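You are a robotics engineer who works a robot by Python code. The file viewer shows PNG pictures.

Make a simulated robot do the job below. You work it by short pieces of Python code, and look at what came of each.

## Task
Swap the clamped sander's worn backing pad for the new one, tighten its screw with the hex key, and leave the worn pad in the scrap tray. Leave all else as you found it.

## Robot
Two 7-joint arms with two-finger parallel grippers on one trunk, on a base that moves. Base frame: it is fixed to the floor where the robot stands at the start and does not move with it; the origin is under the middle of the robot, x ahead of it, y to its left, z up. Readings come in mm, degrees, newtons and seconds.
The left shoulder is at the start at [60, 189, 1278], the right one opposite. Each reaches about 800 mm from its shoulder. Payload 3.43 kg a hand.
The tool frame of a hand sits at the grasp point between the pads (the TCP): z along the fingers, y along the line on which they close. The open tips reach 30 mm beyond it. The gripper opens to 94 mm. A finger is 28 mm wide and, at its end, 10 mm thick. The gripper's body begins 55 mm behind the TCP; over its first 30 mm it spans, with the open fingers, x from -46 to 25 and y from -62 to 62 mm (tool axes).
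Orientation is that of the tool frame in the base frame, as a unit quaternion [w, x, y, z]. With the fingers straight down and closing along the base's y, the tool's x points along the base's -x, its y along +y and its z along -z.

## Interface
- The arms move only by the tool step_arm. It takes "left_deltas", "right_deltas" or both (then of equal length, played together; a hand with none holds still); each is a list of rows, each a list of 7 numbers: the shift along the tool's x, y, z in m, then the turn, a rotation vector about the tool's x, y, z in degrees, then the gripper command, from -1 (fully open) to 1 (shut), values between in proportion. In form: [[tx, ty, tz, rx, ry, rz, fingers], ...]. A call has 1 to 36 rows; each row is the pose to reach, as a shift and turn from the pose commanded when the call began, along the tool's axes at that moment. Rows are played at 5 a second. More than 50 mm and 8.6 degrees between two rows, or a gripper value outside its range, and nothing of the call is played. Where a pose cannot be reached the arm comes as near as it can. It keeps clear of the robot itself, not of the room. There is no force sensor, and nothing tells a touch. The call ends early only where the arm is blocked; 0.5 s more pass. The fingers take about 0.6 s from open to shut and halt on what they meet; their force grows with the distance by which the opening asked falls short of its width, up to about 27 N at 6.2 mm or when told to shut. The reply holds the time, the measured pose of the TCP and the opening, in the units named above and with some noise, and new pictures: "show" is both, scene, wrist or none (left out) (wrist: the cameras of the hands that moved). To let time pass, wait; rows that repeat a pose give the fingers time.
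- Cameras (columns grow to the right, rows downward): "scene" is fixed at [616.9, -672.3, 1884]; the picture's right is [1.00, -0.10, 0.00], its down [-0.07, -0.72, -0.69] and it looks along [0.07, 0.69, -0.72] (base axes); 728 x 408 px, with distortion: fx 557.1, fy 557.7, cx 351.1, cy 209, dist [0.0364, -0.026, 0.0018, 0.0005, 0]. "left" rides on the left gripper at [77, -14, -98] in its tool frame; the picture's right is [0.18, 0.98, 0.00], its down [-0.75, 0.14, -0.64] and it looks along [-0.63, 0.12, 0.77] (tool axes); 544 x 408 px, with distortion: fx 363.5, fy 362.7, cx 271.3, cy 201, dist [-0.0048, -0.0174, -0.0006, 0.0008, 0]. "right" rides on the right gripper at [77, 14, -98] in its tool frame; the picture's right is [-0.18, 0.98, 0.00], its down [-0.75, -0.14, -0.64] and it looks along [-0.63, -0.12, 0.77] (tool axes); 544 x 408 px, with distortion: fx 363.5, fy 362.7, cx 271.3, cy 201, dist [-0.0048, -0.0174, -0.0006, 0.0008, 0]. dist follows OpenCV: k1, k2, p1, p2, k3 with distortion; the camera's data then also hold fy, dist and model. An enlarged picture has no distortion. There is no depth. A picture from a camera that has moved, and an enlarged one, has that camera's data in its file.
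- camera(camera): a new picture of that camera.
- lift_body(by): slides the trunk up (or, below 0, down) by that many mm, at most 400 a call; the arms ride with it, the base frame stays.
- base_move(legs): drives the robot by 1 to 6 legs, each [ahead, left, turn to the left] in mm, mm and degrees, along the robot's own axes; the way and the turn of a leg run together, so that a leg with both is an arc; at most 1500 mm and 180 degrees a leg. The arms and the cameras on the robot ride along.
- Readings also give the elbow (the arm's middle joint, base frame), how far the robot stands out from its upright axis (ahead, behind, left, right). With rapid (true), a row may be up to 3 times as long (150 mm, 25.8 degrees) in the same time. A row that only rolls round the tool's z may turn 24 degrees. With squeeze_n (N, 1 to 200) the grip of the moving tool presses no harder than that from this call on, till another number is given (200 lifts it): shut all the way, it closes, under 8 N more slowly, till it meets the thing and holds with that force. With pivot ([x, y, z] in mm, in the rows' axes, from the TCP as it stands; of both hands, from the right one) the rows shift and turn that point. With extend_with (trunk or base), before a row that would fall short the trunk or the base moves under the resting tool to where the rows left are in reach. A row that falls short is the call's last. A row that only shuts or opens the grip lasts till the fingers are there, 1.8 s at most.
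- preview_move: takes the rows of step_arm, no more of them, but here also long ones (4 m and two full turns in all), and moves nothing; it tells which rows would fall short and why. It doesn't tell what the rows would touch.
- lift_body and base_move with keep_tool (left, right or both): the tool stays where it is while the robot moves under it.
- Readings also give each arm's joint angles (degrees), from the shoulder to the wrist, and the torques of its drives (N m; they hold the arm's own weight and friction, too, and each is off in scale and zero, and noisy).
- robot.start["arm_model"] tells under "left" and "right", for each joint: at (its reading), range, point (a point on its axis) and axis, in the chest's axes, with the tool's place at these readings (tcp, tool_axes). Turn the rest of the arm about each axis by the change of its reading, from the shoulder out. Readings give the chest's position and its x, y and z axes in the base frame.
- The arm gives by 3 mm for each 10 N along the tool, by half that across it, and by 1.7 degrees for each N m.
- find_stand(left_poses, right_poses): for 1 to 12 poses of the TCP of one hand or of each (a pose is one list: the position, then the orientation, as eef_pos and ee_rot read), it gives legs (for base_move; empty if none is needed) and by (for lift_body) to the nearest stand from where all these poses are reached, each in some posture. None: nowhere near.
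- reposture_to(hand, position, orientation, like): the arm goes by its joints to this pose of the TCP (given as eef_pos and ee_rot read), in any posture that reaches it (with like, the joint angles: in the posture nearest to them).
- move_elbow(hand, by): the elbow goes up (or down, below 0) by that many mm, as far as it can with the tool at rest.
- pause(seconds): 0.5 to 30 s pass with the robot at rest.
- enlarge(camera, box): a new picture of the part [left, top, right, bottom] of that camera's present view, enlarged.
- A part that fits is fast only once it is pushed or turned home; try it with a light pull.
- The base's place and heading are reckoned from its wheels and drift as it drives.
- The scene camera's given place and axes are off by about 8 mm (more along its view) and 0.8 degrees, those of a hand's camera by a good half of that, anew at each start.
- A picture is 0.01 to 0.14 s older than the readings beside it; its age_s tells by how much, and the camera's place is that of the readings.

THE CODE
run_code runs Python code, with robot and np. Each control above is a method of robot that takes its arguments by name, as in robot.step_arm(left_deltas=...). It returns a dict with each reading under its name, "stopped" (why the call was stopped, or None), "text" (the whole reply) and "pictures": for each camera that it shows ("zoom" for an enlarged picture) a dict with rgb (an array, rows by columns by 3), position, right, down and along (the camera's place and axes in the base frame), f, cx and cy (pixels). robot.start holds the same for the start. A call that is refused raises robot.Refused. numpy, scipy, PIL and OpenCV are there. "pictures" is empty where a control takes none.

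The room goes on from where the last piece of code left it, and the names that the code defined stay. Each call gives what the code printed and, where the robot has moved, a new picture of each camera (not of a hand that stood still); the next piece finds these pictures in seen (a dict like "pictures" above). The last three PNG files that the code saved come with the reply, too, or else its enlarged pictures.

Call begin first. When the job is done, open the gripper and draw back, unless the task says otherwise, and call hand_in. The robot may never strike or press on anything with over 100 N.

Request:
begin()

```text
The code runs in /workdir/runs/start0.
t: 0.0
left_eef_pos: [426.3, 185.0, 1145.0]
left_ee_rot: [-0.001, 0.0, 1.0, 0.0]
left_grip_width: 93.7
left_joint angles: [-0.6, 20.2, 12.7, 108.6, 0.0, 38.5, 0.6]
left_joint torques: [1.08, -10.29, -7.79, -4.62, 0.17, 0.05, -0.04]
left_elbow: [228.1, 188.7, 1541.1]
right_eef_pos: [316.7, -149.7, 1168.7]
right_ee_rot: [-0.001, 0.0, 1.0, 0.0]
right_grip_width: 94.3
right_joint angles: [-8.7, 0.9, 15.2, 130.3, 0.0, 33.6, 8.7]
right_joint torques: [-0.04, -7.15, -5.69, -3.49, -0.01, 0.04, 0.02]
right_elbow: [137.7, -179.8, 1580.7]
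trunk travel left (down, up): [-850.0, 140.0]
robot x, y, heading: [0.8, 2.2, 0.2]
stands out: [473.0, 230.0, 255.0, 263.0]
chest position: [2.4, -0.1, 1277.1]
chest axes: [[1.0, 0.0, -0.0012], [0.0, 1.0, -0.0001], [0.0012, 0.0001, 1.0]]
at 0 s; pictures: scene, right, left
```

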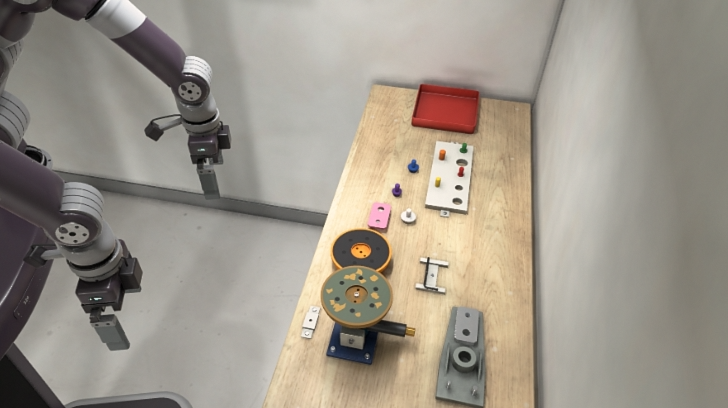

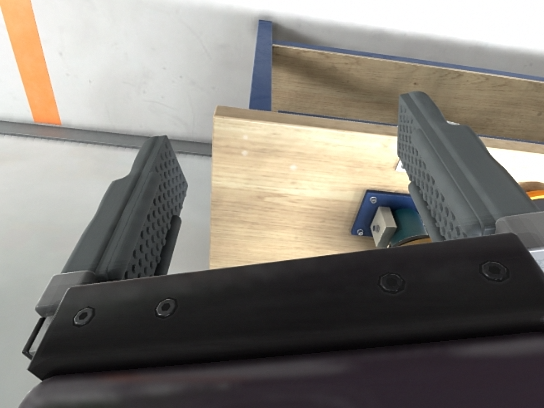

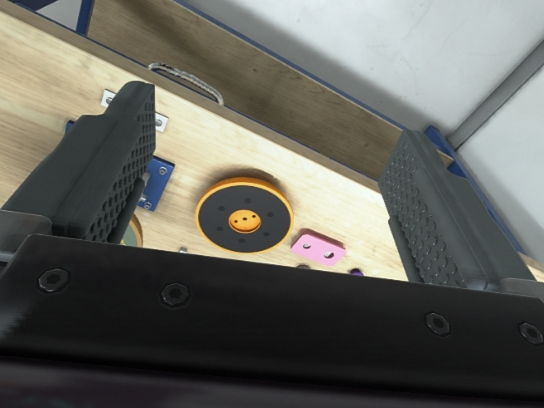

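```python
import numpy as np, cv2, json
from PIL import Image
print(robot.start.keys())
for k,v in robot.start['pictures'].items():
    print(k,{a:(b if a!='rgb' else b.shape) for a,b in v.items()})
print(robot.start['arm_model'])
r=robot.enlarge(camera='scene',box=[280,220,460,380])
r=robot.enlarge(camera='scene',box=[340,70,540,240])
r=robot.enlarge(camera='scene',box=[400,240,520,408])
```

```text
dict_keys(['stopped', 'text', 't', 'left_eef_pos', 'left_ee_rot', 'left_grip_width', 'left_joint angles', 'left_joint torques', 'left_elbow', 'right_eef_pos', 'right_ee_rot', 'right_grip_width', 'right_joint angles', 'right_joint torques', 'right_elbow', 'trunk travel left (down, up)', 'robot x, y, heading', 'stands out', 'chest position', 'chest axes', 'pictures', 'arm_model'])
scene {'position': array([ 616.9, -672.3, 1884. ]), 'right': array([ 0.9951, -0.099 ,  0.    ]), 'down': array([-0.0716, -0.7198, -0.6905]), 'along': array([ 0.0684,  0.6871, -0.7234]), 'f': 557.1, 'cx': 351.1, 'cy': 209.0, 'fy': 557.7, 'dist': array([ 0.0364, -0.026 ,  0.0018,  0.0005,  0.    ]), 'model': 'radial', 'age_s': 0.071, 'rgb': (408, 728, 3)}
right {'position': array([ 238.9, -136.1, 1266. ]), 'right': array([ 1.831e-01,  9.831e-01, -7.000e-04]), 'down': array([ 0.7543, -0.1401,  0.6414]), 'along': array([ 0.6305, -0.1179, -0.7672]), 'f': 363.5, 'cx': 271.3, 'cy': 201.0, 'fy': 362.7, 'dist': array([-0.0048, -0.0174, -0.0006,  0.0008,  0.    ]), 'model': 'radial', 'age_s': 0.048, 'rgb': (408, 544, 3)}
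left {'position': array([ 350. ,  169.9, 1243.4]), 'right': array([-1.847e-01,  9.828e-01, -3.000e-04]), 'down': array([0.754 , 0.1419, 0.6413]), 'along': array([ 0.6304,  0.1182, -0.7672]), 'f': 363.5, 'cx': 271.3, 'cy': 201.0, 'fy': 362.7, 'dist': array([-0.0048, -0.0174, -0.0006,  0.0008,  0.    ]), 'model': 'radial', 'age_s': 0.036, 'rgb': (408, 544, 3)}
{'left': {'at': [-0.6, 20.16, 12.73, 108.63, 0.0, 38.48, 0.59], 'range': [[-129.0, 129.0], [-18.0, 155.0], [-26.0, 95.0], [2.0, 147.0], [-164.0, 164.0], [-115.0, 55.0], [-172.0, 172.0]], 'point': [[58.6, 188.7, -99.5], [58.5, 188.7, 0.5], [113.0, 188.1, 149.6], [228.2, 186.9, 264.2], [309.3, 186.1, 218.1], [423.9, 184.9, 74.2], [424.0, 184.9, 4.2]], 'axis': [[-0.0012, -0.0001, 1.0], [0.0104, 0.9999, 0.0001], [0.0104, 0.9999, 0.0001], [0.0104, 0.9999, 0.0001], [-0.623, 0.0064, 0.7822], [0.0104, 0.9999, 0.0001], [-0.0011, -0.0001, 1.0]], 'slides': [False, False, False, False, False, False, False], 'tcp': [424.1, 184.9, -130.8], 'tool_axes': [[-1.0, 0.0001, -0.0011], [0.0001, 1.0, 0.0001], [0.0011, 0.0001, -1.0]]}, 'right': {'at': [-8.75, 0.95, 15.19, 130.3, 0.0, 33.56, 8.75], 'range': [[-129.0, 129.0], [-18.0, 155.0], [-26.0, 95.0], [2.0, 147.0], [-164.0, 164.0], [-115.0, 55.0], [-172.0, 172.0]], 'point': [[58.6, -188.9, -99.5], [58.5, -188.9, 0.5], [60.9, -188.6, 159.2], [137.3, -176.8, 302.1], [213.2, -165.1, 249.3], [313.9, -149.6, 96.1], [314.0, -149.6, 26.1]], 'axis': [[0.0012, 0.0001, -1.0], [-0.1521, 0.9884, -0.0001], [-0.1521, 0.9884, -0.0001], [-0.1521, 0.9884, -0.0001], [0.5473, 0.0841, -0.8327], [-0.1521, 0.9884, -0.0001], [0.0012, 0.0001, -1.0]], 'slides': [False, False, False, False, False, False, False], 'tcp': [314.1, -149.6, -108.9], 'tool_axes': [[-1.0, 0.0, -0.0012], [0.0, 1.0, 0.0001], [0.0012, 0.0001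, -1.0]]}}
at 0 s; pictures: 002_zoom.png, 003_zoom.png, 004_zoom.png
```

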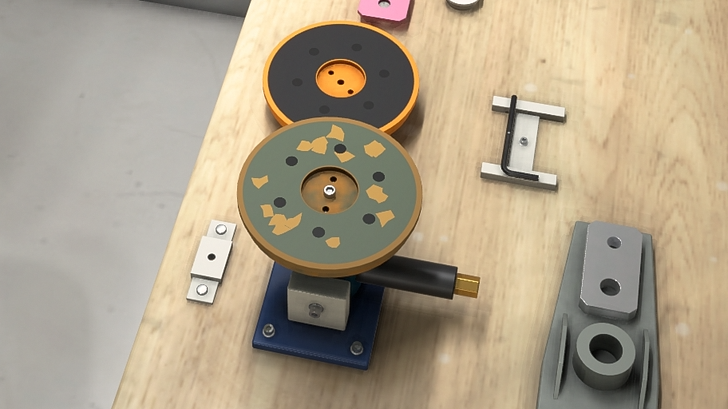

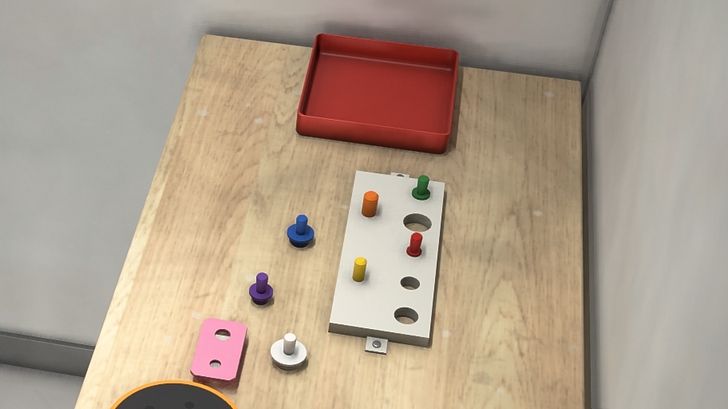

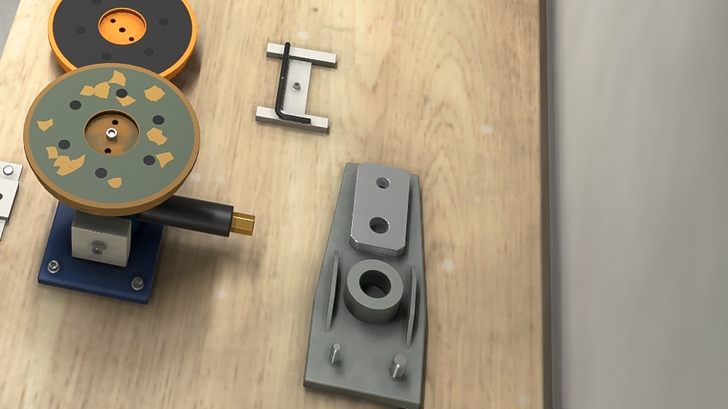

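```python
r=robot.enlarge(camera='scene',box=[310,255,420,365])
r=robot.enlarge(camera='scene',box=[400,245,470,305])
r=robot.enlarge(camera='left',box=[180,150,310,270])
```

```text
at 0 s; pictures: 005_zoom.png, 006_zoom.png, 007_zoom.png
```

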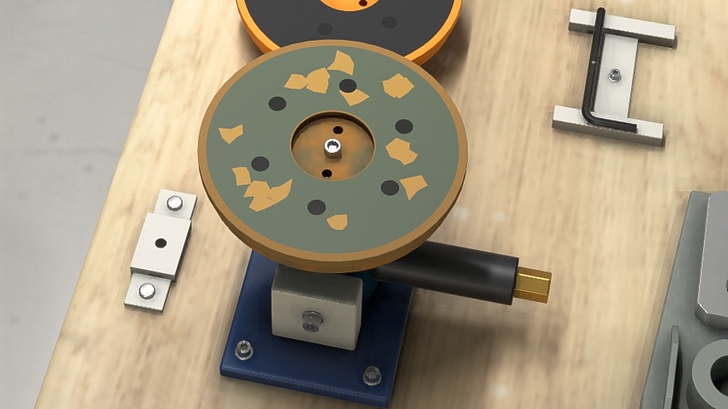

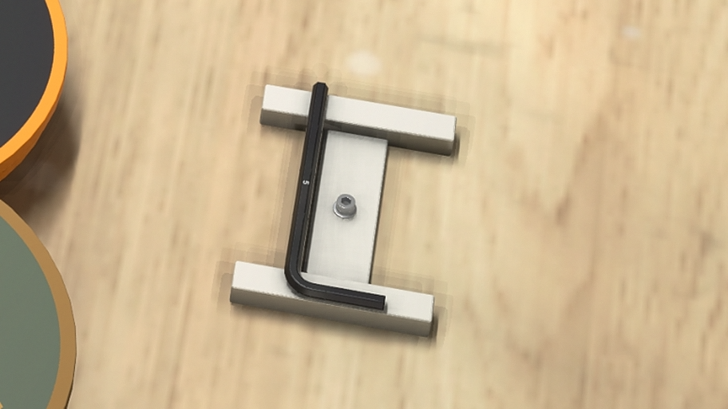

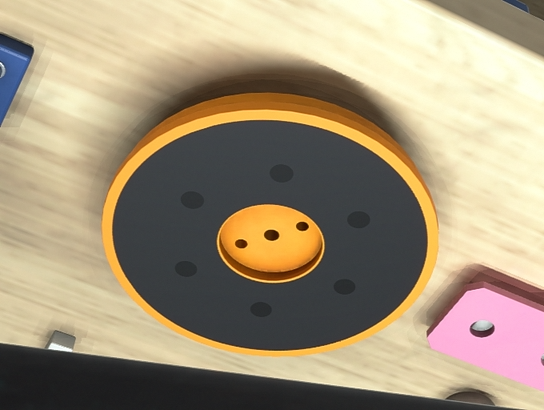

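```python
from scipy.spatial.transform import Rotation as Rot
np.set_printoptions(precision=2,suppress=True,linewidth=160)
def Kof(p):
    return np.array([[p['f'],0,p['cx']],[0,p.get('fy',p['f']),p['cy']],[0,0,1.]])
def distof(p):
    d=p.get('dist',None)
    return np.zeros(5) if d is None else np.array(d,float)
def Rc(p): return np.array([p['right'],p['down'],p['along']],float).T
def ray(p,uv):
    n=cv2.undistortPoints(np.array([[uv]],float),Kof(p),distof(p))[0,0]
    d=Rc(p)@np.array([n[0],n[1],1.]); return np.array(p['position'],float),d/np.linalg.norm(d)
def proj(p,X):
    X=np.atleast_2d(np.array(X,float))
    Xc=(X-np.array(p['position']))@Rc(p)
    uv,_=cv2.projectPoints(Xc,np.zeros(3),np.zeros(3),Kof(p),distof(p))
    return uv[:,0]
def onz(p,uv,z):
    o,d=ray(p,uv); return o+d*(z-o[2])/d[2]
def tri(obs):
    A=np.zeros((3,3));b=np.zeros(3)
    rs=[ray(p,uv) for p,uv in obs]
    for o,d in rs:
        M=np.eye(3)-np.outer(d,d);A+=M;b+=M@o
    X=np.linalg.solve(A,b)
    return X,[float(np.linalg.norm(np.cross(X-o,d))) for o,d in rs]
S0=robot.start['pictures']['scene'];L0=robot.start['pictures']['left'];R0=robot.start['pictures']['right']
print(r['pictures']['zoom'].keys(), {a:b for a,b in r['pictures']['zoom'].items() if a!='rgb'})
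print('newpad',tri([(S0,(360.5,251.5)),(L0,(244.5,219.5))]))
print('pink hole',tri([(S0,(378,221)),(L0,(307,246))]))
print('base corner screw',tri([(S0,(332.5,349.5)),(R0,(373,200))]))
print('holder',tri([(S0,(313.5,309.5)),(L0,(159,123))]))
for n,uv in dict(tray=(446,108),key=(428,272),holder=(311,320),edge1=(375,86),edge2=(265,405),back=(531,104)).items():
    print(n,onz(S0,uv,850))
```

```text
dict_keys(['position', 'right', 'down', 'along', 'f', 'cx', 'cy', 'age_s', 'rgb']) {'position': array([ 350. ,  169.9, 1243.4]), 'right': array([-0.18,  0.98, -0.  ]), 'down': array([0.75, 0.14, 0.64]), 'along': array([ 0.63,  0.12, -0.77]), 'f': 1236.7, 'cx': 361.7, 'cy': 173.8, 'age_s': 0.036}
newpad (array([730.03, 195.22, 826.06]), [7.254986376155329, 7.254986376155474])
pink hole (array([788.68, 310.16, 807.42]), [8.189779076823244, 8.189779076823402])
base corner screw (array([640.69, -49.26, 804.03]), [8.507888419573288, 8.507888419573188])
holder (array([606.54,  59.34, 791.6 ]), [5.745263339015232, 5.745263339015255])
tray [1049.78  710.71  850.  ]
key [871.7  92.1 850. ]
holder [596.11  -9.79 850.  ]
edge1 [846.44 851.02 850.  ]
edge2 [ 499.43 -188.78  850.  ]
back [1316.55  704.12  850.  ]
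at 0 s; pictures: none, as the robot has not moved
```

```python
for n,uv in dict(tray=(446,108),key=(428,272),holder=(311,320),edge1=(375,86),edge2=(265,405),back=(531,104),back2=(534,400),base=(352,350)).items():
    print(n,onz(S0,uv,790))
print(onz(R0,(216,116),790),onz(R0,(400,136),790),onz(R0,(211,265),790))
print(onz(L0,(0,10),790),onz(L0,(370,190),790))
r=robot.camera(camera='left'); print(r.keys()); print(r['text'])
P=[];Q=[];T=[]
for i in range(6):
    r=robot.pause(seconds=0.5)
    P.append(r['left_eef_pos']+r['right_eef_pos'] if isinstance(r['left_eef_pos'],list) else np.r_[r['left_eef_pos'],r['right_eef_pos']]);Q.append(r['left_ee_rot']);T.append(r['left_joint torques'])
print(np.array(P));print(Q);print(np.array(T));print(r['text'])
```

```text
tray [1074.9   790.96  790.  ]
key [886.49 136.46 790.  ]
holder [594.9   28.65 790.  ]
edge1 [859.76 939.41 790.  ]
edge2 [ 492.62 -160.73  790.  ]
back [1357.15  783.99  790.  ]
back2 [1037.3  -203.15  790.  ]
base [680.21 -55.89 790.  ]
[ 459.82 -257.89  790.  ] [541.08   1.62 790.  ] [ 772.81 -358.82  790.  ]
[ 499.86 -118.06  790.  ] [671.26 389.31 790.  ]
dict_keys(['stopped', 'text', 'taken', 'pictures'])
taken
[[ 426.7  185.2 1145.   317.2 -149.5 1169. ]
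 [ 426.7  185.2 1145.1  317.1 -149.5 1169. ]
 [ 426.7  185.2 1145.1  317.1 -149.5 1169. ]
 [ 426.7  185.2 1145.1  317.1 -149.5 1169. ]
 [ 426.7  185.2 1145.1  317.1 -149.5 1169. ]
 [ 426.7  185.2 1145.1  317.1 -149.5 1169. ]]
[[-0.002, 0.0, 1.0, 0.0], [-0.001, 0.0, 1.0, 0.0], [-0.001, 0.0, 1.0, 0.0], [-0.001, 0.0, 1.0, 0.0], [-0.001, 0.0, 1.0, 0.0], [-0.001, 0.0, 1.0, 0.0]]
[[  0.95 -10.42  -7.76  -4.44   0.15   0.05  -0.05]
 [  1.02 -10.38  -7.67  -4.45   0.15   0.06  -0.05]
 [  0.89 -10.29  -7.72  -4.44   0.14   0.04  -0.05]
 [  0.89 -10.45  -7.7   -4.47   0.15   0.06  -0.03]
 [  0.91 -10.4   -7.77  -4.48   0.13   0.04  -0.03]
 [  1.03 -10.33  -7.77  -4.44   0.13   0.06  -0.04]]
t: 3.1
left_eef_pos: [426.7, 185.2, 1145.1]
left_ee_rot: [-0.001, 0.0, 1.0, 0.0]
left_grip_width: 93.7
left_joint angles: [-0.6, 20.3, 12.7, 108.5, 0.0, 38.6, 0.6]
left_joint torques: [1.03, -10.33, -7.77, -4.44, 0.13, 0.06, -0.04]
left_elbow: [229.2, 186.6, 1539.9]
right_eef_pos: [317.1, -149.5, 1169.0]
right_ee_rot: [-0.001, 0.0, 1.0, 0.0]
right_grip_width: 94.3
right_joint angles: [-8.8, 1.0, 15.1, 130.2, 0.0, 33.7, 8.8]
right_joint torques: [-0.07, -7.13, -5.75, -3.36, 0.0, 0.04, 0.01]
right_elbow: [137.7, -179.8, 1580.7]
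trunk travel left (down, up): [-850.0, 140.0]
robot x, y, heading: [0.8, 2.2, 0.2]
stands out: [473.0, 230.0, 255.0, 263.0]
chest position: [2.4, -0.1, 1277.1]
chest axes: [[1.0, 0.0, -0.0012], [0.0, 1.0, -0.0001], [0.0012, 0.0001, 1.0]]
at 3 s; pictures: scene
```

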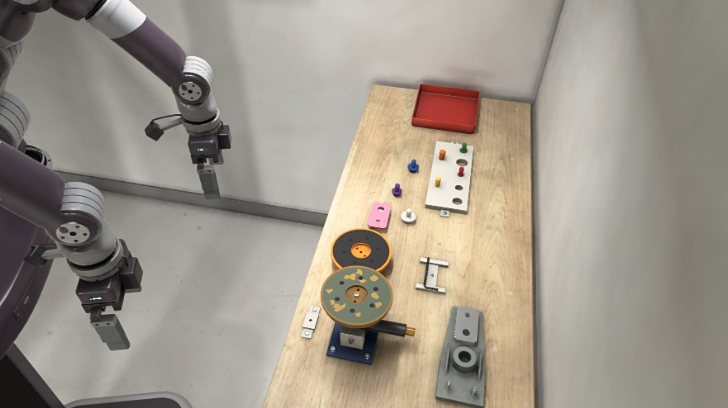

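```python
r=robot.enlarge(camera='scene',box=[0,200,370,408])
for z in (150,250,350,450):
    print(z,onz(S0,(190,403),z),onz(S0,(170,393),z),onz(S0,(70,402),z))
print(robot.find_stand(left_poses=[[886,136,805,0,0,1,0],[690,-10,920,0,0,1,0],[730,195,820,0,0,1,0]],right_poses=[[690,-10,920,0,0,1,0],[595,28,820,0,0,1,0]]))
```

```text
150 [180.36 170.16 150.  ] [112.31 211.04 150.  ] [-202.02  214.26  150.  ]
250 [205.53 121.58 250.  ] [141.41 160.1  250.  ] [-154.8   163.14  250.  ]
350 [230.71  72.99 350.  ] [170.51 109.16 350.  ] [-107.57  112.01  350.  ]
450 [255.88  24.41 450.  ] [199.61  58.21 450.  ] [-60.34  60.88 450.  ]
{'stopped': None, 'text': 'legs: [[300.0, 0.0, 0.0], [0.0, 0.0, -15.0]]\nby: -200.0', 'legs': [[300.0, 0.0, 0.0], [0.0, 0.0, -15.0]], 'by': -200.0, 'pictures': {}}
at 3 s; pictures: scene, 016_zoom.png
```

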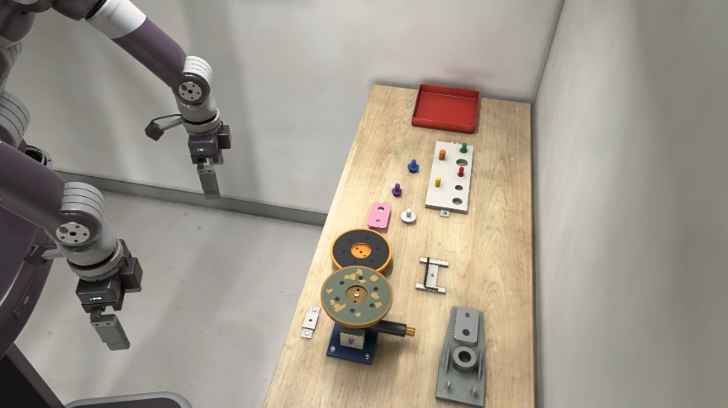

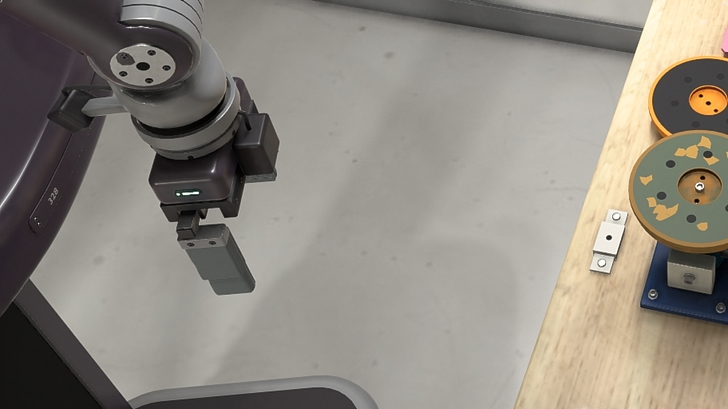

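```python
r=robot.base_move(legs=[[0,0,-18.5],[200,270,0]])
print(r['text'])
```

```text
t: 6.7
left_eef_pos: [741.4, 231.1, 1145.2]
left_ee_rot: [-0.002, 0.163, 0.987, 0.0]
left_grip_width: 93.7
left_joint angles: [-0.6, 20.3, 12.7, 108.5, 0.0, 38.6, 0.5]
left_joint torques: [1.03, -10.72, -7.83, -4.27, 0.17, 0.04, -0.08]
left_elbow: [555.4, 295.3, 1543.1]
right_eef_pos: [530.2, -50.5, 1167.3]
right_ee_rot: [-0.002, 0.163, 0.987, -0.001]
right_grip_width: 94.3
right_joint angles: [-8.8, 1.1, 15.1, 130.1, 0.0, 33.7, 8.8]
right_joint torques: [-0.05, -7.56, -5.74, -3.16, -0.04, 0.07, 0.05]
right_elbow: [347.9, -20.9, 1577.2]
trunk travel left (down, up): [-850.0, 140.0]
robot x, y, heading: [274.5, 193.5, -18.7]
stands out: [474.0, 248.0, 256.0, 263.0]
chest position: [278.6, 193.1, 1277.2]
chest axes: [[0.9467, -0.3221, -0.0018], [0.3221, 0.9467, -0.0009], [0.002, 0.0002, 1.0]]
at 7 s; pictures: scene, right, left
```

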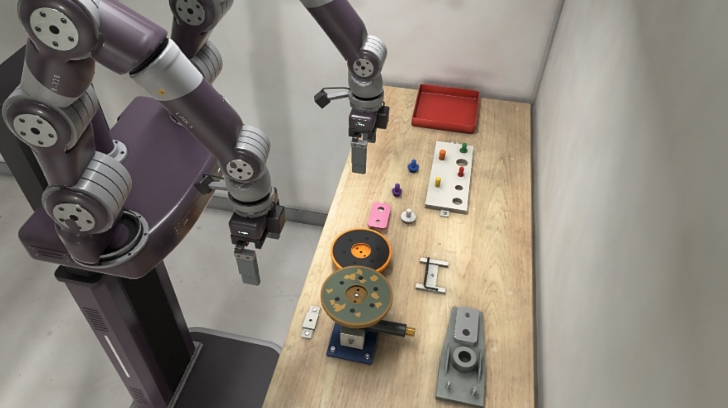

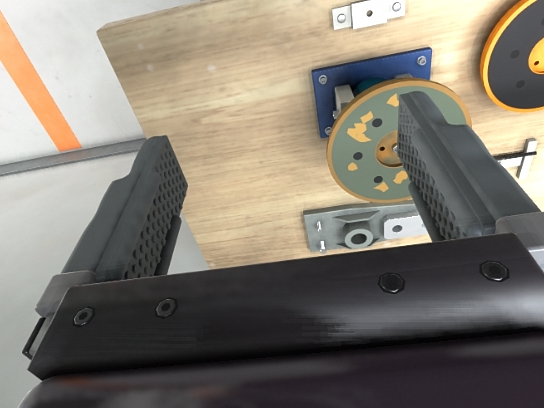

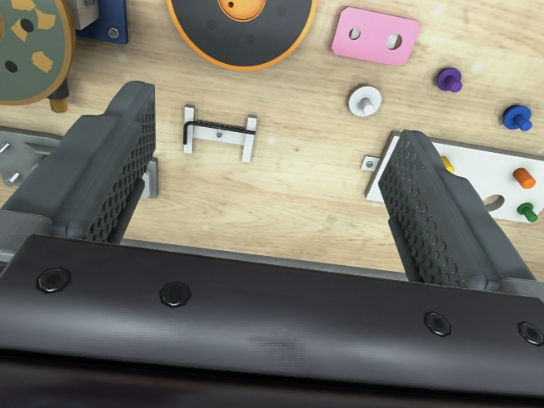

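```python
import pickle,time
from scipy.spatial.transform import Slerp
last={}
def upd(r):
    if 'left_eef_pos' in r:
        last.update({k:v for k,v in r.items() if k!='pictures'})
    return r
upd(r)
HD=np.radians(-18.7); OW=np.array([274.5,193.5,0.])
RW=Rot.from_euler('z',HD).as_matrix()
def w2b(p): return RW@np.array(p,float)+OW
def b2w(p): return (np.array(p,float)-OW)@RW
def q2R(q): return Rot.from_quat([q[1],q[2],q[3],q[0]]).as_matrix()
def R2q(R):
    q=Rot.from_matrix(R).as_quat(); return [q[3],q[0],q[1],q[2]]
def meas(h):
    "pose in work frame"
    return b2w(last[h+'_eef_pos']), RW.T@q2R(last[h+'_ee_rot'])
def rv(v): return Rot.from_rotvec(np.radians(np.array(v,float))).as_matrix()
def rx(a): return rv([a,0,0])
def ry(a): return rv([0,a,0])
def rz(a): return rv([0,0,a])
def logR(R): return np.degrees(Rot.from_matrix(R).as_rotvec())
DOWN=np.array([[-1,0,0],[0,1,0],[0,0,-1.]])
cmd={};grip={'left':-1.,'right':-1.}
def sync(h=None):
    for k in ([h] if h else ['left','right']): cmd[k]=meas(k)
sync()
def g_of(w): return float(np.clip(1-2*w/94.,-1,1))
def interp(p0,R0,p1,R1,mm=40,deg=7.5,n=None):
    d=np.linalg.norm(p1-p0); w=logR(R0.T@R1); a=np.linalg.norm(w)
    if n is None: n=max(1,int(np.ceil(max(d/mm,a/deg)-1e-9)))
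    return [(p0+(p1-p0)*i/n,R0@rv(w*i/n)) for i in range(1,n+1)]
def rows_of(h,poses,g):
    p0,R0=cmd[h]
    gs=g if hasattr(g,'__len__') else [g]*len(poses)
    return [list(map(float,np.r_[R0.T@(p-p0)/1000,logR(R0.T@R),gg])) for (p,R),gg in zip(poses,gs)]
def play(paths,gs=None,show=None,quiet=False,**kw):
    "paths: dict hand -> list of (p,R) in work frame"
    gs=gs or {}
    n=max(len(v) for v in paths.values())
    paths={h:list(v)+[v[-1]]*(n-len(v)) for h,v in paths.items()}
    i=0
    while i<n:
        j=min(n,i+36)
        # keep each chunk's turn under 170 deg
        for h,v in paths.items():
            for k in range(i,j):
                if np.linalg.norm(logR(cmd[h][1].T@v[k][1]))>168 and k>i: j=min(j,k);break
        a={}
        for h,v in paths.items():
            g=gs.get(h,grip[h]); 
            a[h+'_deltas']=rows_of(h,v[i:j],g)
        if show and j==n: a['show']=show
        r=upd(robot.step_arm(**a,**kw))
        for h,v in paths.items():
            cmd[h]=(v[j-1][0].copy(),v[j-1][1].copy()); grip[h]=gs.get(h,grip[h])
        if r['stopped']:
            print('STOPPED',r['stopped']); 
            for h in paths: st(h)
            for h in paths: sync(h)
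            return r
        i=j
    if not quiet:
        for h in paths: st(h)
    return r
def dev(h):
    p,R=meas(h); return p-cmd[h][0], logR(R@cmd[h][1].T)
def st(h):
    p,R=meas(h); dp,dr=dev(h)
    print(h,'p',p,'dev',dp,dr,'w',last[h+'_grip_width'],'q',last[h+'_joint angles'])
def go(h,p=None,R=None,g=None,mm=40,deg=7.5,n=None,hold=0,**kw):
    p0,R0=cmd[h]
    p=p0 if p is None else np.array(p,float); R=R0 if R is None else R
    path=interp(p0,R0,p,R,mm,deg,n); path+= [path[-1]]*hold
    return play({h:path},{h:g} if g is not None else None,**kw)
def rel(h,d,**kw): return go(h,cmd[h][0]+np.array(d,float),**kw)
def prev(h,poses):
    r=robot.preview_move(**{h+'_deltas':rows_of(h,[(np.array(p,float),R) for p,R in poses],grip[h])}); print(r['text']); return r
def toW(p):
    q=dict(p); q['position']=b2w(p['position'])
    for k in('right','down','along'): q[k]=np.array(p[k],float)@RW
    return q
CAM={'left':dict(t=np.array([77,-14,-98.])),'right':dict(t=np.array([77,14,-98.]))}
for h,P in (('left',L0),('right',R0)):
    Rt=q2R(robot.start[h+'_ee_rot']); pt=np.array(robot.start[h+'_eef_pos'])
    print(h,Rt.T@(P['position']-pt)); print(np.array2string(Rt.T@Rc(P),precision=4))
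SW=toW(S0)
Lw=toW(seen['left']);Rw=toW(seen['right'])
print('screw',tri([(SW,(357,294)),(Rw,(396,149))]))
print('holder',tri([(SW,(311,320.5)),(Rw,(370,13))]))
print('keyrest screw',tri([(SW,(433,274.5)),(Lw,(219,134))]))
print('white pin',tri([(SW,(408.5,209.5)),(Lw,(369,109))]))
st('left');st('right')
```

```text
left [ 76.5  -15.1  -98.25]
[[ 0.1847 -0.7527 -0.6319]
 [ 0.9828  0.1419  0.1182]
 [ 0.0007 -0.6428  0.7659]]
right [ 77.99  13.6  -97.14]
[[-0.1831 -0.753  -0.632 ]
 [ 0.9831 -0.1401 -0.1179]
 [ 0.0003 -0.6429  0.7659]]
screw (array([465.09, -49.2 , 929.38]), [6.042730684802387, 6.042730684802434])
holder (array([360.45, -46.56, 788.26]), [7.711222630171418, 7.711222630171474])
keyrest screw (array([613.92, 141.45, 789.17]), [4.101612541894124, 4.101612541894257])
white pin (array([525.49, 322.82, 816.25]), [7.461416601030879, 7.461416601031143])
left p [ 430.2   185.31 1145.2 ] dev [0. 0. 0.] [0. 0. 0.] w 93.7 q [-0.6, 20.3, 12.7, 108.5, 0.0, 38.6, 0.5]
right p [ 320.43 -149.14 1167.3 ] dev [0. 0. 0.] [0. 0. 0.] w 94.3 q [-8.8, 1.1, 15.1, 130.1, 0.0, 33.7, 8.8]
at 7 s; pictures: none, as the robot has not moved
```

```python
r=upd(robot.lift_body(by=-80)); print(r['text']); sync()
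go('right',[465,-49,1030],DOWN)
go('left',[580,145,930],DOWN)
def zoom(c,box):
    return robot.enlarge(camera=c,box=[int(b) for b in box])['pictures']['zoom']
zoom('right',[170,0,390,165]);zoom('left',[160,40,400,220])
```

```text
t: 8.3
left_eef_pos: [739.7, 229.7, 1065.4]
left_ee_rot: [-0.001, 0.163, 0.987, 0.0]
left_grip_width: 93.7
left_joint angles: [-0.5, 20.6, 12.6, 108.7, 0.0, 38.1, 0.5]
left_joint torques: [0.95, -10.09, -7.74, -4.67, 0.14, 0.1, -0.04]
left_elbow: [554.0, 296.0, 1466.9]
right_eef_pos: [528.4, -51.2, 1088.2]
right_ee_rot: [-0.001, 0.163, 0.987, 0.0]
right_grip_width: 94.3
right_joint angles: [-8.8, 1.2, 15.7, 129.9, 0.0, 33.3, 8.7]
right_joint torques: [0.37, -7.0, -5.68, -3.51, 0.05, -0.05, 0.0]
right_elbow: [352.0, -21.3, 1501.1]
trunk travel left (down, up): [-770.0, 220.0]
robot x, y, heading: [274.4, 193.5, -18.7]
stands out: [473.0, 248.0, 255.0, 263.0]
chest position: [277.6, 192.2, 1199.4]
chest axes: [[0.9467, -0.3221, -0.0009], [0.3221, 0.9467, -0.0001], [0.0009, -0.0002, 1.0]]
right p [ 463.91  -48.1  1030.5 ] dev [-1.09  0.9   0.5 ] [-0.02  0.11 -0.06] w 94.3 q [-19.3, 33.1, 12.1, 94.7, 0.0, 40.2, 19.3]
left p [579.89 146.35 930.3 ] dev [-0.11  1.35  0.3 ] [-0.02  0.11 -0.06] w 93.7 q [-4.6, 61.9, 6.4, 66.2, 0.0, 45.5, 4.6]
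at 13 s; pictures: scene, right, left, 024_zoom.png, 025_zoom.png
```

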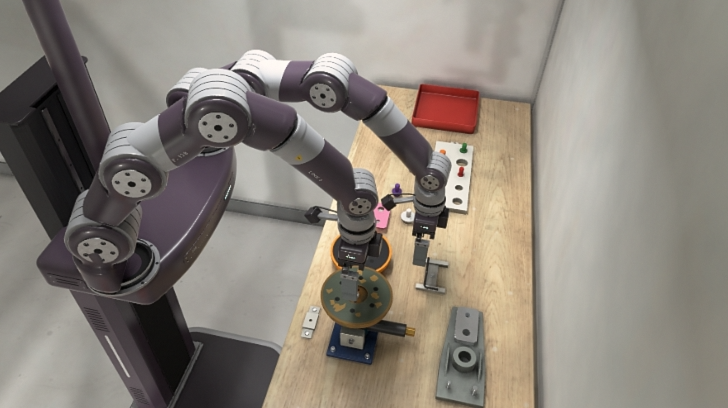

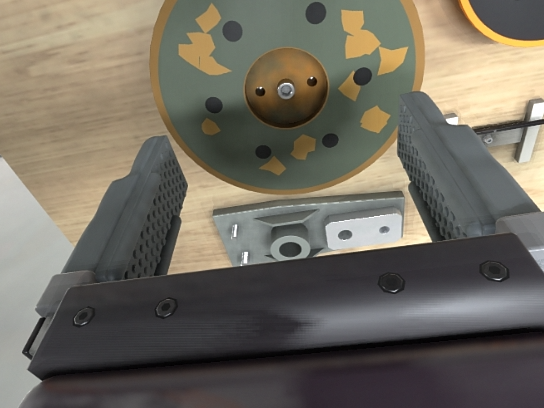

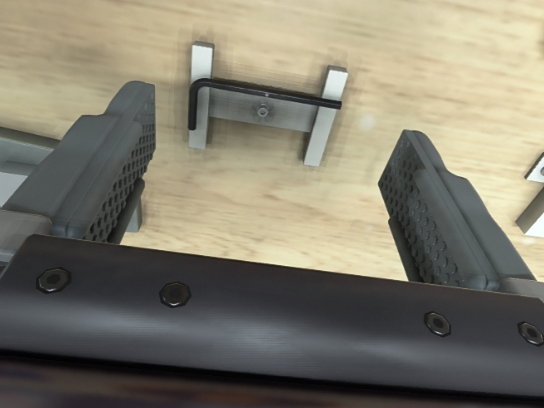

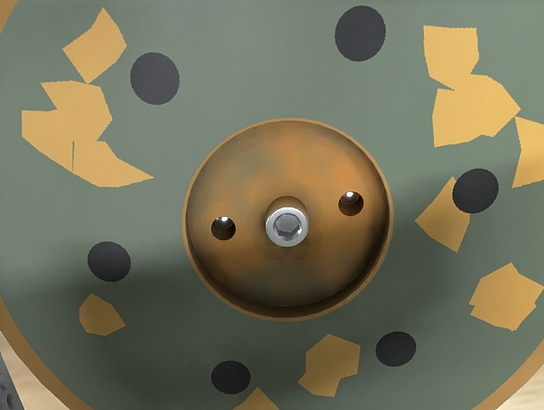

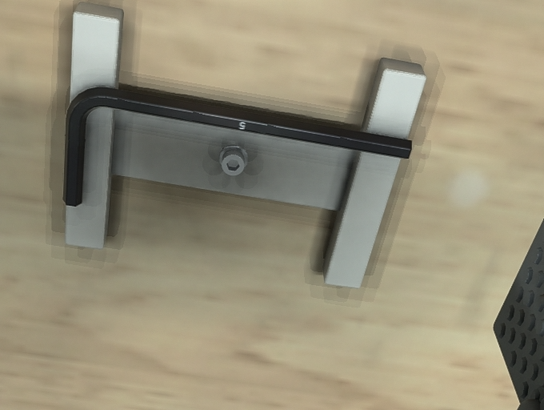

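```python
views={'left':[],'right':[]}
def snap(h,box=None):
    "returns a picture with the tool pose"
    upd(robot.pause(seconds=0.5))
    p,R=meas(h)
    pic=robot.camera(camera=h)['pictures'][h] if box is None else zoom(h,box)
    pic=dict(pic); pic['tp']=p; pic['tR']=R; pic['hand']=h
    return pic
def nomR(h):
    s=1 if h=='left' else -1
    r_=np.array([s*0.184,0.983,0]); a=np.array([-0.631,s*0.118,0.7665]); a/=np.linalg.norm(a); r_-=a*(r_@a); r_/=np.linalg.norm(r_)
    return np.array([r_,np.cross(a,r_),a]).T
for h in CAM: CAM[h]['R']=nomR(h); CAM[h]['R0']=nomR(h); CAM[h]['t0']=CAM[h]['t'].copy()
def cal(pic):
    "picture in work frame with my own mount calibration"
    h=pic['hand']; q=dict(pic); Rm=pic['tR']@CAM[h]['R']
    q['position']=pic['tp']+pic['tR']@CAM[h]['t']; q['right'],q['down'],q['along']=Rm.T
    return q
def fullcam(h):
    p,R=meas(h); P=robot.start['pictures'][h]
    return cal(dict(f=P['f'],fy=P['fy'],cx=P['cx'],cy=P['cy'],dist=P['dist'],tp=p,tR=R,hand=h))
def boxat(h,X,half):
    u,v=proj(fullcam(h),X)[0]; hw=half*4/3
    u=np.clip(u,hw,544-hw); v=np.clip(v,half,408-half)
    return [round(u-hw),round(v-half),round(u+hw),round(v+half)]
def look(h,X,half): return snap(h,boxat(h,X,half))
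T=np.array([465,-49,925.])
go('left',[470,270,1030],DOWN)
vlist=[(0,0,0,(0,0,100)),(50,0,0,(0,0,90)),(90,0,-10,(0,0,100)),(30,20,0,(0,10,80)),(0,0,-25,(0,0,90)),(-30,-20,0,(0,-10,90)),(-80,0,0,(0,0,90)),(-45,0,0,(-10,0,70)),(0,0,15,(-10,0,120))]
for yaw,tx,ty,off in vlist:
    R=ry(ty)@rx(tx)@rz(yaw)@DOWN
    r=go('right',T-R@np.array(off),R)
    if r['stopped']: break
    views['right'].append(look('right',T,90))
def sheet(ims,name,cols=3,scale=1.0):
    ims=[im if isinstance(im,np.ndarray) else im['rgb'] for im in ims]
    hh=max(i.shape[0] for i in ims); ww=max(i.shape[1] for i in ims)
    rows=int(np.ceil(len(ims)/cols)); A=np.zeros((rows*hh,cols*ww,3),np.uint8)
    for k,im in enumerate(ims): A[k//cols*hh:k//cols*hh+im.shape[0],k%cols*ww:k%cols*ww+im.shape[1]]=im[...,:3]
    if scale!=1: A=cv2.resize(A,None,fx=scale,fy=scale,interpolation=cv2.INTER_AREA if scale<1 else cv2.INTER_CUBIC)
    Image.fromarray(A).save(name)
sheet(views['right'],'s.png',3,0.7)
```

```text
left p [ 467.41  269.06 1031.1 ] dev [-2.59 -0.94  1.1 ] [-0.21 -0.15 -0.19] w 93.7 q [11.6, 30.8, 13.5, 97.0, 0.3, 38.6, -11.8]
right p [ 463.73  -48.8  1025.  ] dev [-1.27  0.2   0.  ] [-0.02  0.11 -0.06] w 94.3 q [-19.4, 33.4, 12.5, 94.7, 0.0, 39.4, 19.4]
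right p [ 464.35  -47.22 1015.5 ] dev [-0.65  1.78  0.5 ] [-0.22  0.12  0.02] w 94.3 q [-19.5, 34.2, 13.6, 94.0, -0.1, 38.3, -30.6]
right p [ 445.35  -47.84 1023.6 ] dev [-2.29  1.16  0.12] [-0.16 -0.06  0.06] w 94.3 q [-22.2, 24.9, 18.0, 104.7, -9.8, 23.2, -59.3]
right p [468.92 -84.1  997.3 ] dev [-1.08  0.4   0.09] [ 0.11  0.03 -0.22] w 94.3 q [-4.8, 33.8, 18.2, 96.3, 36.2, 35.6, -55.5]
right p [ 425.78  -48.98 1007.8 ] dev [-1.19  0.02  1.23] [-0.16 -0.08 -0.2 ] w 94.3 q [-27.1, 29.1, 8.2, 126.6, 60.2, -13.0, -34.7]
right p [ 469.3    -9.75 1006.6 ] dev [-0.7   0.33 -0.01] [-0.05 -0.21  0.03] w 94.3 q [-31.7, 58.4, -16.2, 95.6, 158.9, -54.7, -104.1]
right p [ 467.56  -23.64 1008.9 ] dev [ 2.56 25.36 -6.1 ] [-13.94   5.55  34.14] w 94.3 q [-28.1, 55.2, -15.3, 99.3, 163.6, -49.8, -94.6]
right p [457.11 -26.12 988.4 ] dev [-0.82 15.8  -6.6 ] [-13.93   5.53  34.17] w 94.3 q [-28.4, 55.0, -12.7, 101.1, 162.7, -45.9, -127.8]
right p [460.1  -24.37 994.8 ] dev [-26.3   24.63 -48.7 ] [-16.05 -12.7   -1.91] w 94.3 q [-28.5, 56.1, -13.2, 98.1, 163.8, -49.9, -135.9]
at 32 s; pictures: scene, right, left, s.png
```

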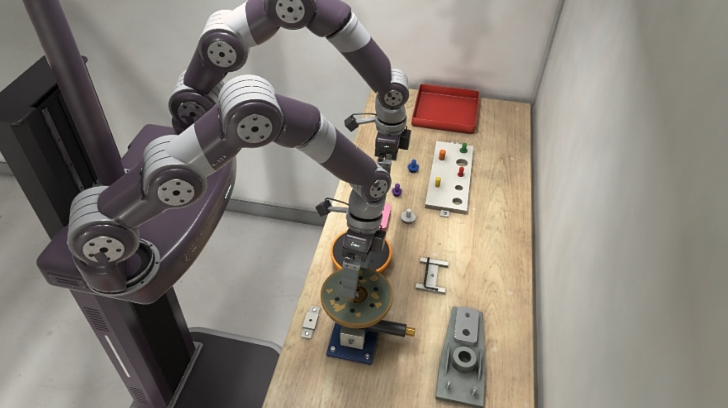

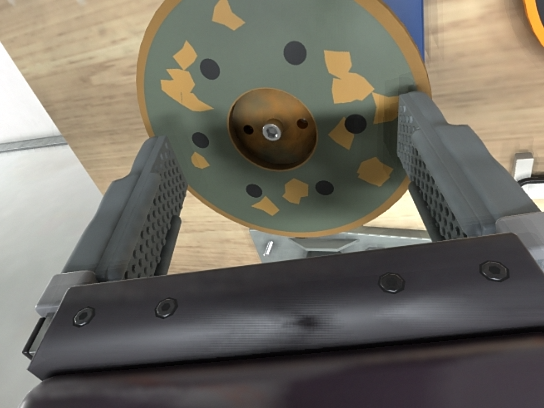

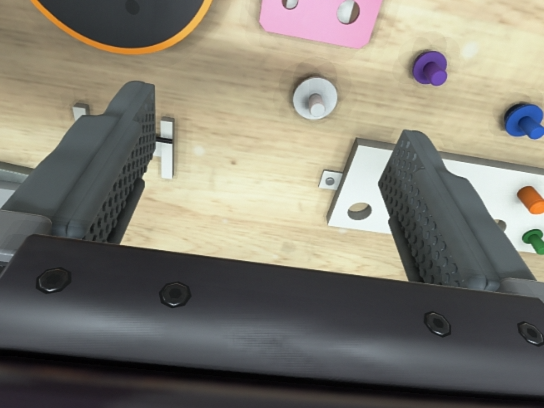

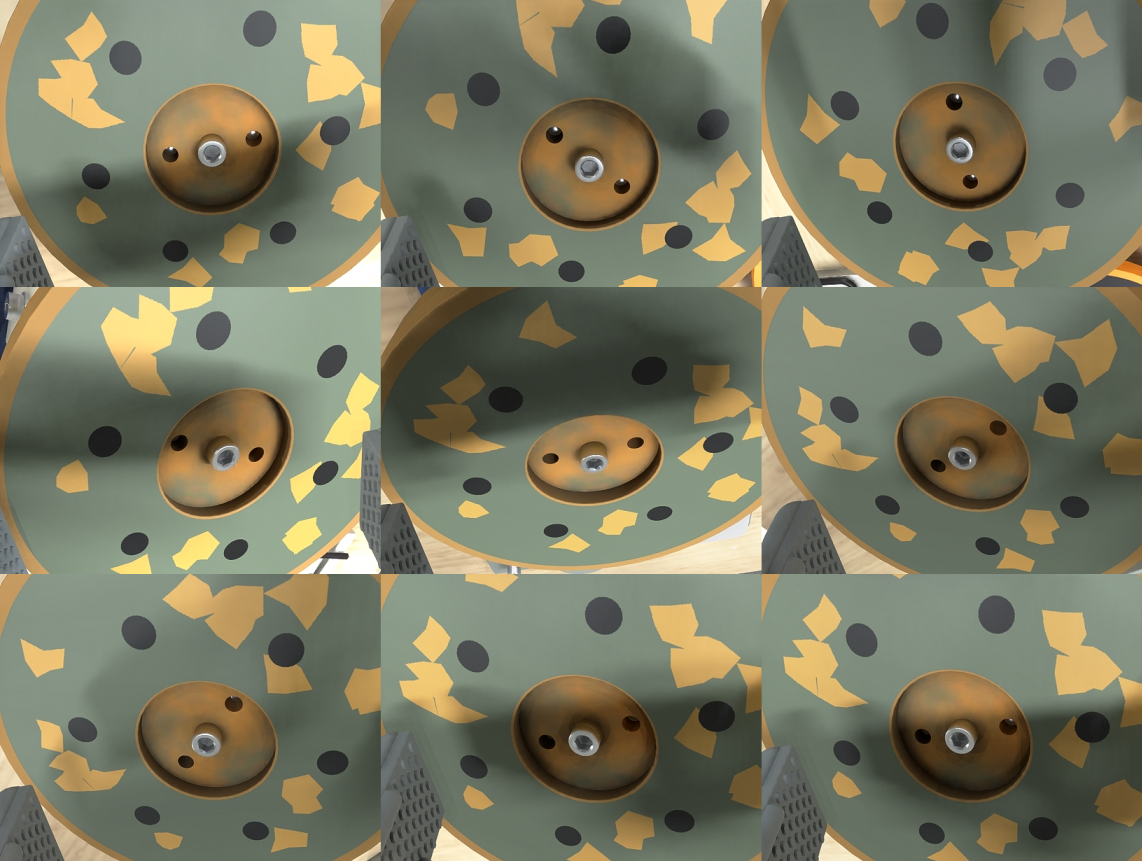

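```python
sync('right')
r=rel('right',[-10,-30,70]); print(r['text'])
sync('right')
def repost(h,p,R,like=None):
    a=dict(hand=h,position=list(map(float,w2b(p))),orientation=list(map(float,R2q(RW@R))))
    if like is not None: a['like']=list(map(float,like))
    r=upd(robot.reposture_to(**a)); 
    if r['stopped']: print('STOPPED',r['stopped'])
    sync(h); st(h); return r
r=repost('right',[430,-100,1080],DOWN,like=[-19.4,33.4,12.5,94.7,0,39.4,19.4]); print(r['text'])
```

```text
right p [ 451.63  -53.   1064.6 ] dev [ 1.6  -0.08  1.  ] [-0.55 -0.19  0.04] w 94.3 q [-25.9, 45.4, -14.4, 104.0, 163.8, -55.3, -139.7]
t: 33.4
left_eef_pos: [806.0, 299.1, 1029.7]
left_ee_rot: [-0.001, 0.163, 0.987, -0.001]
left_grip_width: 93.7
left_joint angles: [11.5, 30.9, 13.5, 96.9, 0.0, 38.8, -11.5]
left_joint torques: [1.06, -13.0, -8.27, -4.28, 0.15, 0.0, -0.07]
left_elbow: [608.7, 325.7, 1423.9]
right_eef_pos: [685.3, -1.5, 1064.6]
right_ee_rot: [-0.04, 0.195, 0.971, -0.136]
right_grip_width: 94.3
right_joint angles: [-25.9, 45.4, -14.4, 104.0, 163.8, -55.3, -139.7]
right_joint torques: [-0.37, -14.96, -7.35, -4.07, -0.27, -0.34, 0.06]
right_elbow: [493.8, 21.6, 1432.5]
right joints allow a turn about the tool's z of: [310.0, -30.0]
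trunk travel left (down, up): [-772.0, 218.0]
robot x, y, heading: [274.4, 193.5, -18.7]
stands out: [517.0, 248.0, 334.0, 275.0]
chest position: [278.8, 192.3, 1200.2]
chest axes: [[0.9467, -0.3221, -0.0024], [0.3221, 0.9467, -0.001], [0.0026, 0.0002, 1.0]]
right p [ 431.49 -101.1  1080.3 ] dev [0. 0. 0.] [0. 0. 0.] w 94.3 q [-13.5, 31.0, -9.5, 117.1, 0.0, 41.1, 13.3]
t: 37.4
left_eef_pos: [806.4, 299.7, 1030.7]
left_ee_rot: [0.0, 0.163, 0.987, 0.0]
left_grip_width: 93.7
left_joint angles: [11.5, 30.4, 13.1, 96.9, 0.0, 39.6, -11.5]
left_joint torques: [0.98, -12.28, -8.51, -4.57, 0.18, 0.06, -0.03]
left_elbow: [607.8, 322.3, 1422.5]
right_eef_pos: [650.8, -40.6, 1080.3]
right_ee_rot: [0.0, 0.162, 0.987, 0.002]
right_grip_width: 94.3
right_joint angles: [-13.5, 31.0, -9.5, 117.1, 0.0, 41.1, 13.3]
right_joint torques: [0.05, -12.12, -6.53, -4.17, -0.01, 0.03, -0.04]
right_elbow: [445.3, -19.3, 1468.4]
trunk travel left (down, up): [-772.0, 218.0]
robot x, y, heading: [274.4, 193.5, -18.7]
stands out: [516.0, 248.0, 334.0, 267.0]
chest position: [278.5, 192.3, 1194.4]
chest axes: [[0.9467, -0.3221, -0.0018], [0.3221, 0.9467, -0.0005], [0.0019, -0.0001, 1.0]]
at 37 s; pictures: scene, right
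```

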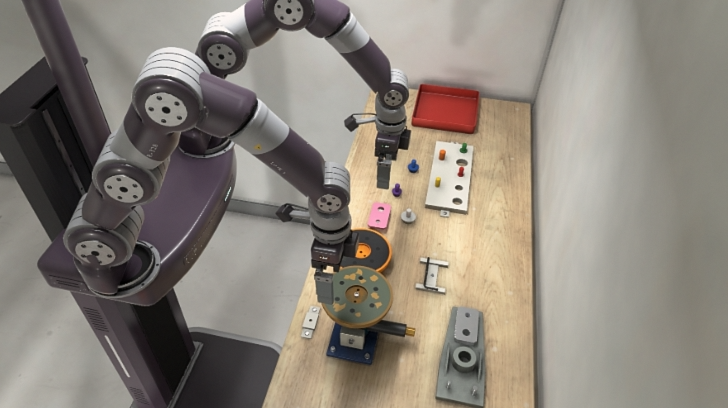

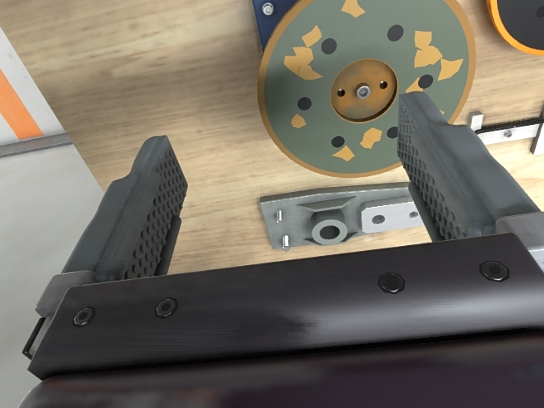

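```python
class Halt(Exception): pass
_play=play
def play(paths,gs=None,tol=(7,3),**kw):
    r=_play(paths,gs,**kw)
    if r['stopped']: raise Halt(r['stopped'])
    for h in paths:
        dp,dr=dev(h)
        if np.linalg.norm(dp)>tol[0] or np.linalg.norm(dr)>tol[1]:
            print(r['text'][:600]); raise Halt('deviation %s %s %s'%(h,dp,dr))
    return r
# two more right views
for yaw,tx,ty,off in [(-70,0,0,(0,0,90)),(-30,0,15,(-10,0,110))]:
    R=ry(ty)@rx(tx)@rz(yaw)@DOWN
    go('right',T-R@np.array(off),R); views['right'].append(look('right',T,95))
go('right',[380,-270,1060],DOWN)
sync('left')
for yaw,tx,ty,off in [(0,0,0,(0,0,100)),(-50,0,0,(0,0,90)),(-100,0,0,(0,0,100)),(-40,-20,0,(0,-10,85)),(0,0,-15,(0,0,90)),(20,15,0,(0,10,90)),(70,0,0,(0,0,90)),(20,0,10,(-10,0,120))]:
    R=ry(ty)@rx(tx)@rz(yaw)@DOWN
    go('left',T-R@np.array(off),R); views['left'].append(look('left',T,95))
go('left',[450,120,1040],DOWN)
sheet(views['left']+views['right'][-2:],'s.png',4,0.5)
```

```text
right p [ 463.34  -48.3  1013.2 ] dev [-1.66  0.7  -1.8 ] [-0.41 -0.06  0.24] w 94.3 q [-19.5, 43.6, -6.0, 105.2, -0.6, 37.4, 89.8]
right p [ 476.73  -44.19 1025.6 ] dev [-8.37 -0.19 -7.89] [ -2.03  -4.85 -13.34] w 94.3 q [-17.5, 50.0, -8.6, 92.8, 4.7, 55.1, 58.0]
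t: 42.2
left_eef_pos: [806.6, 299.9, 1030.5]
left_ee_rot: [0.0, 0.163, 0.987, 0.0]
left_grip_width: 93.7
left_joint angles: [11.5, 30.3, 13.2, 97.0, 0.0, 39.5, -11.5]
left_joint torques: [0.97, -12.6, -8.55, -4.37, 0.15, 0.04, -0.04]
left_elbow: [607.8, 322.3, 1422.5]
right_eef_pos: [711.9, -1.2, 1025.6]
right_ee_rot: [-0.087, 0.515, 0.853, -0.011]
right_grip_width: 94.3
right_joint angles: [-17.5, 50.0, -8.6, 92.8, 4.7, 55.1, 58.0]
right_joint torques: [-0.32, -16.76, -8.04, -3.84, 0.04, 0.21, 0.04]
right_elbow: [523.9, -10.7, 1392.8]
right hand out of reach, approached as far as the arm can:
Traceback (most recent call last):
  File "code11", line 15, in <module>
    go('right',T-R@np.array(off),R); views['right'].append(look('right',T,95))
    ~~^^^^^^^^^^^^^^^^^^^^^^^^^^^^^
  File "code7", line 77, in go
    return play({h:path},{h:g} if g is not None else None,**kw)
  File "code11", line 10, in play
    print(r['text'][:600]); raise Halt('deviation %s %s %s'%(h,dp,dr))
                            ^^^^^^^^^^^^^^^^^^^^^^^^^^^^^^^^^^^^^^^^^^
Halt: deviation right [-8.37 -0.19 -7.89] [ -2.03  -4.85 -13.34]
at 42 s; pictures: scene, right, 061_zoom.png
```

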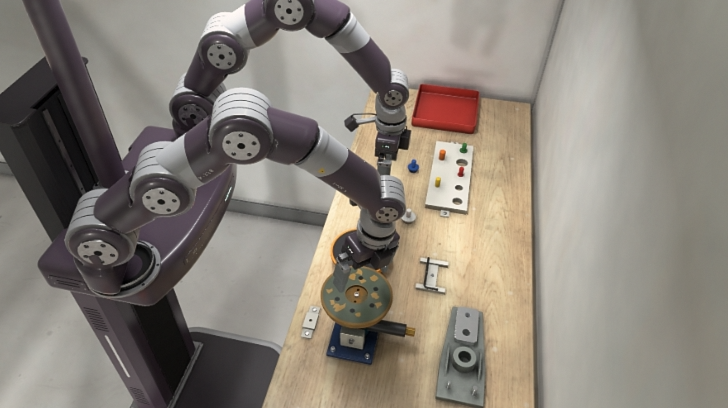

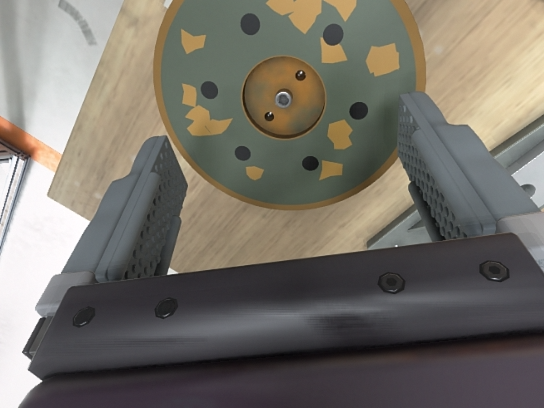

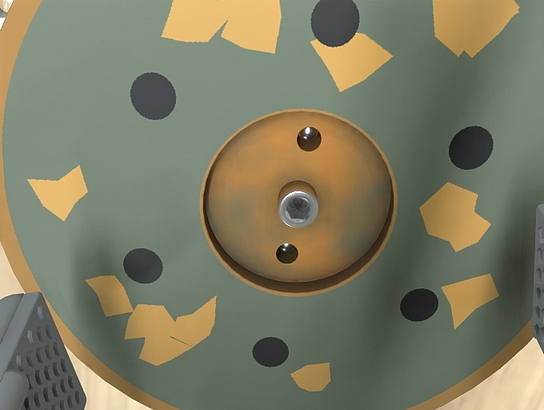

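```python
sync('right'); views['right'].append(look('right',T,95))
go('right',[380,-270,1060],DOWN)
sync('left')
for yaw,tx,ty,off in [(0,0,0,(0,0,100)),(-50,0,0,(0,0,90)),(-100,0,0,(0,0,100)),(-40,-20,0,(0,-10,85)),(0,0,-15,(0,0,90)),(20,10,0,(0,10,90)),(70,0,0,(0,0,90)),(20,0,0,(-20,0,130))]:
    R=ry(ty)@rx(tx)@rz(yaw)@DOWN
    go('left',T-R@np.array(off),R); views['left'].append(look('left',T,95))
go('left',[450,120,1040],DOWN)
sheet(views['left']+views['right'][-2:],'s.png',4,0.5)
```

```text
right p [ 378.58 -271.35 1058.3 ] dev [-1.42 -1.35 -1.7 ] [ 0.4  -0.28  0.17] w 94.3 q [14.6, 22.6, -0.5, 125.7, 0.9, 31.9, -15.7]
left p [ 464.54  -46.2  1026.2 ] dev [-0.46  2.8   1.2 ] [ 0.    0.   -0.06] w 93.7 q [-30.2, 39.5, 10.4, 83.3, 0.0, 46.7, 30.2]
left p [ 465.52  -47.56 1018.  ] dev [0.52 1.44 3.  ] [0.14 0.08 0.14] w 93.7 q [-30.3, 40.2, 11.5, 82.8, -0.1, 45.6, -19.5]
left p [ 464.96  -49.02 1026.7 ] dev [-0.04 -0.02  1.7 ] [ 0.16  0.01 -0.28] w 93.7 q [-30.4, 39.0, 11.5, 82.5, -0.1, 46.9, -69.8]
left p [ 471.3   -11.29 1004.  ] dev [-0.13  1.44  1.75] [-0.05 -0.08  0.12] w 93.7 q [-17.3, 34.9, 18.1, 90.3, 34.5, 35.4, -50.7]
left p [ 442.1   -49.47 1012.6 ] dev [ 0.39 -0.47  0.67] [0.12 0.11 0.02] w 93.7 q [-35.8, 31.1, 15.4, 98.9, -22.1, 24.1, 55.4]
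left p [ 468.83  -71.35 1013.2 ] dev [0.41 2.53 1.2 ] [-0.34 -0.5   0.04] w 93.7 q [-35.9, 49.1, 5.0, 76.0, -9.8, 55.4, 62.1]
left p [ 466.52  -44.9  1015.3 ] dev [1.52 4.1  0.3 ] [-0.33 -0.48  0.04] w 93.7 q [-30.1, 40.8, 9.6, 85.3, 0.1, 43.6, 100.1]
left p [ 445.27  -51.67 1055.9 ] dev [-0.94  4.17  0.9 ] [-0.57 -0.44 -0.15] w 93.7 q [-32.0, 34.5, 9.2, 88.4, 0.3, 47.0, 51.7]
left p [ 449.14  122.78 1039.5 ] dev [-0.86  2.78 -0.5 ] [-0.81 -0.71 -0.19] w 93.7 q [-9.2, 24.8, 15.5, 102.1, 0.9, 36.8, 8.3]
at 66 s; pictures: scene, right, left, s.png
```

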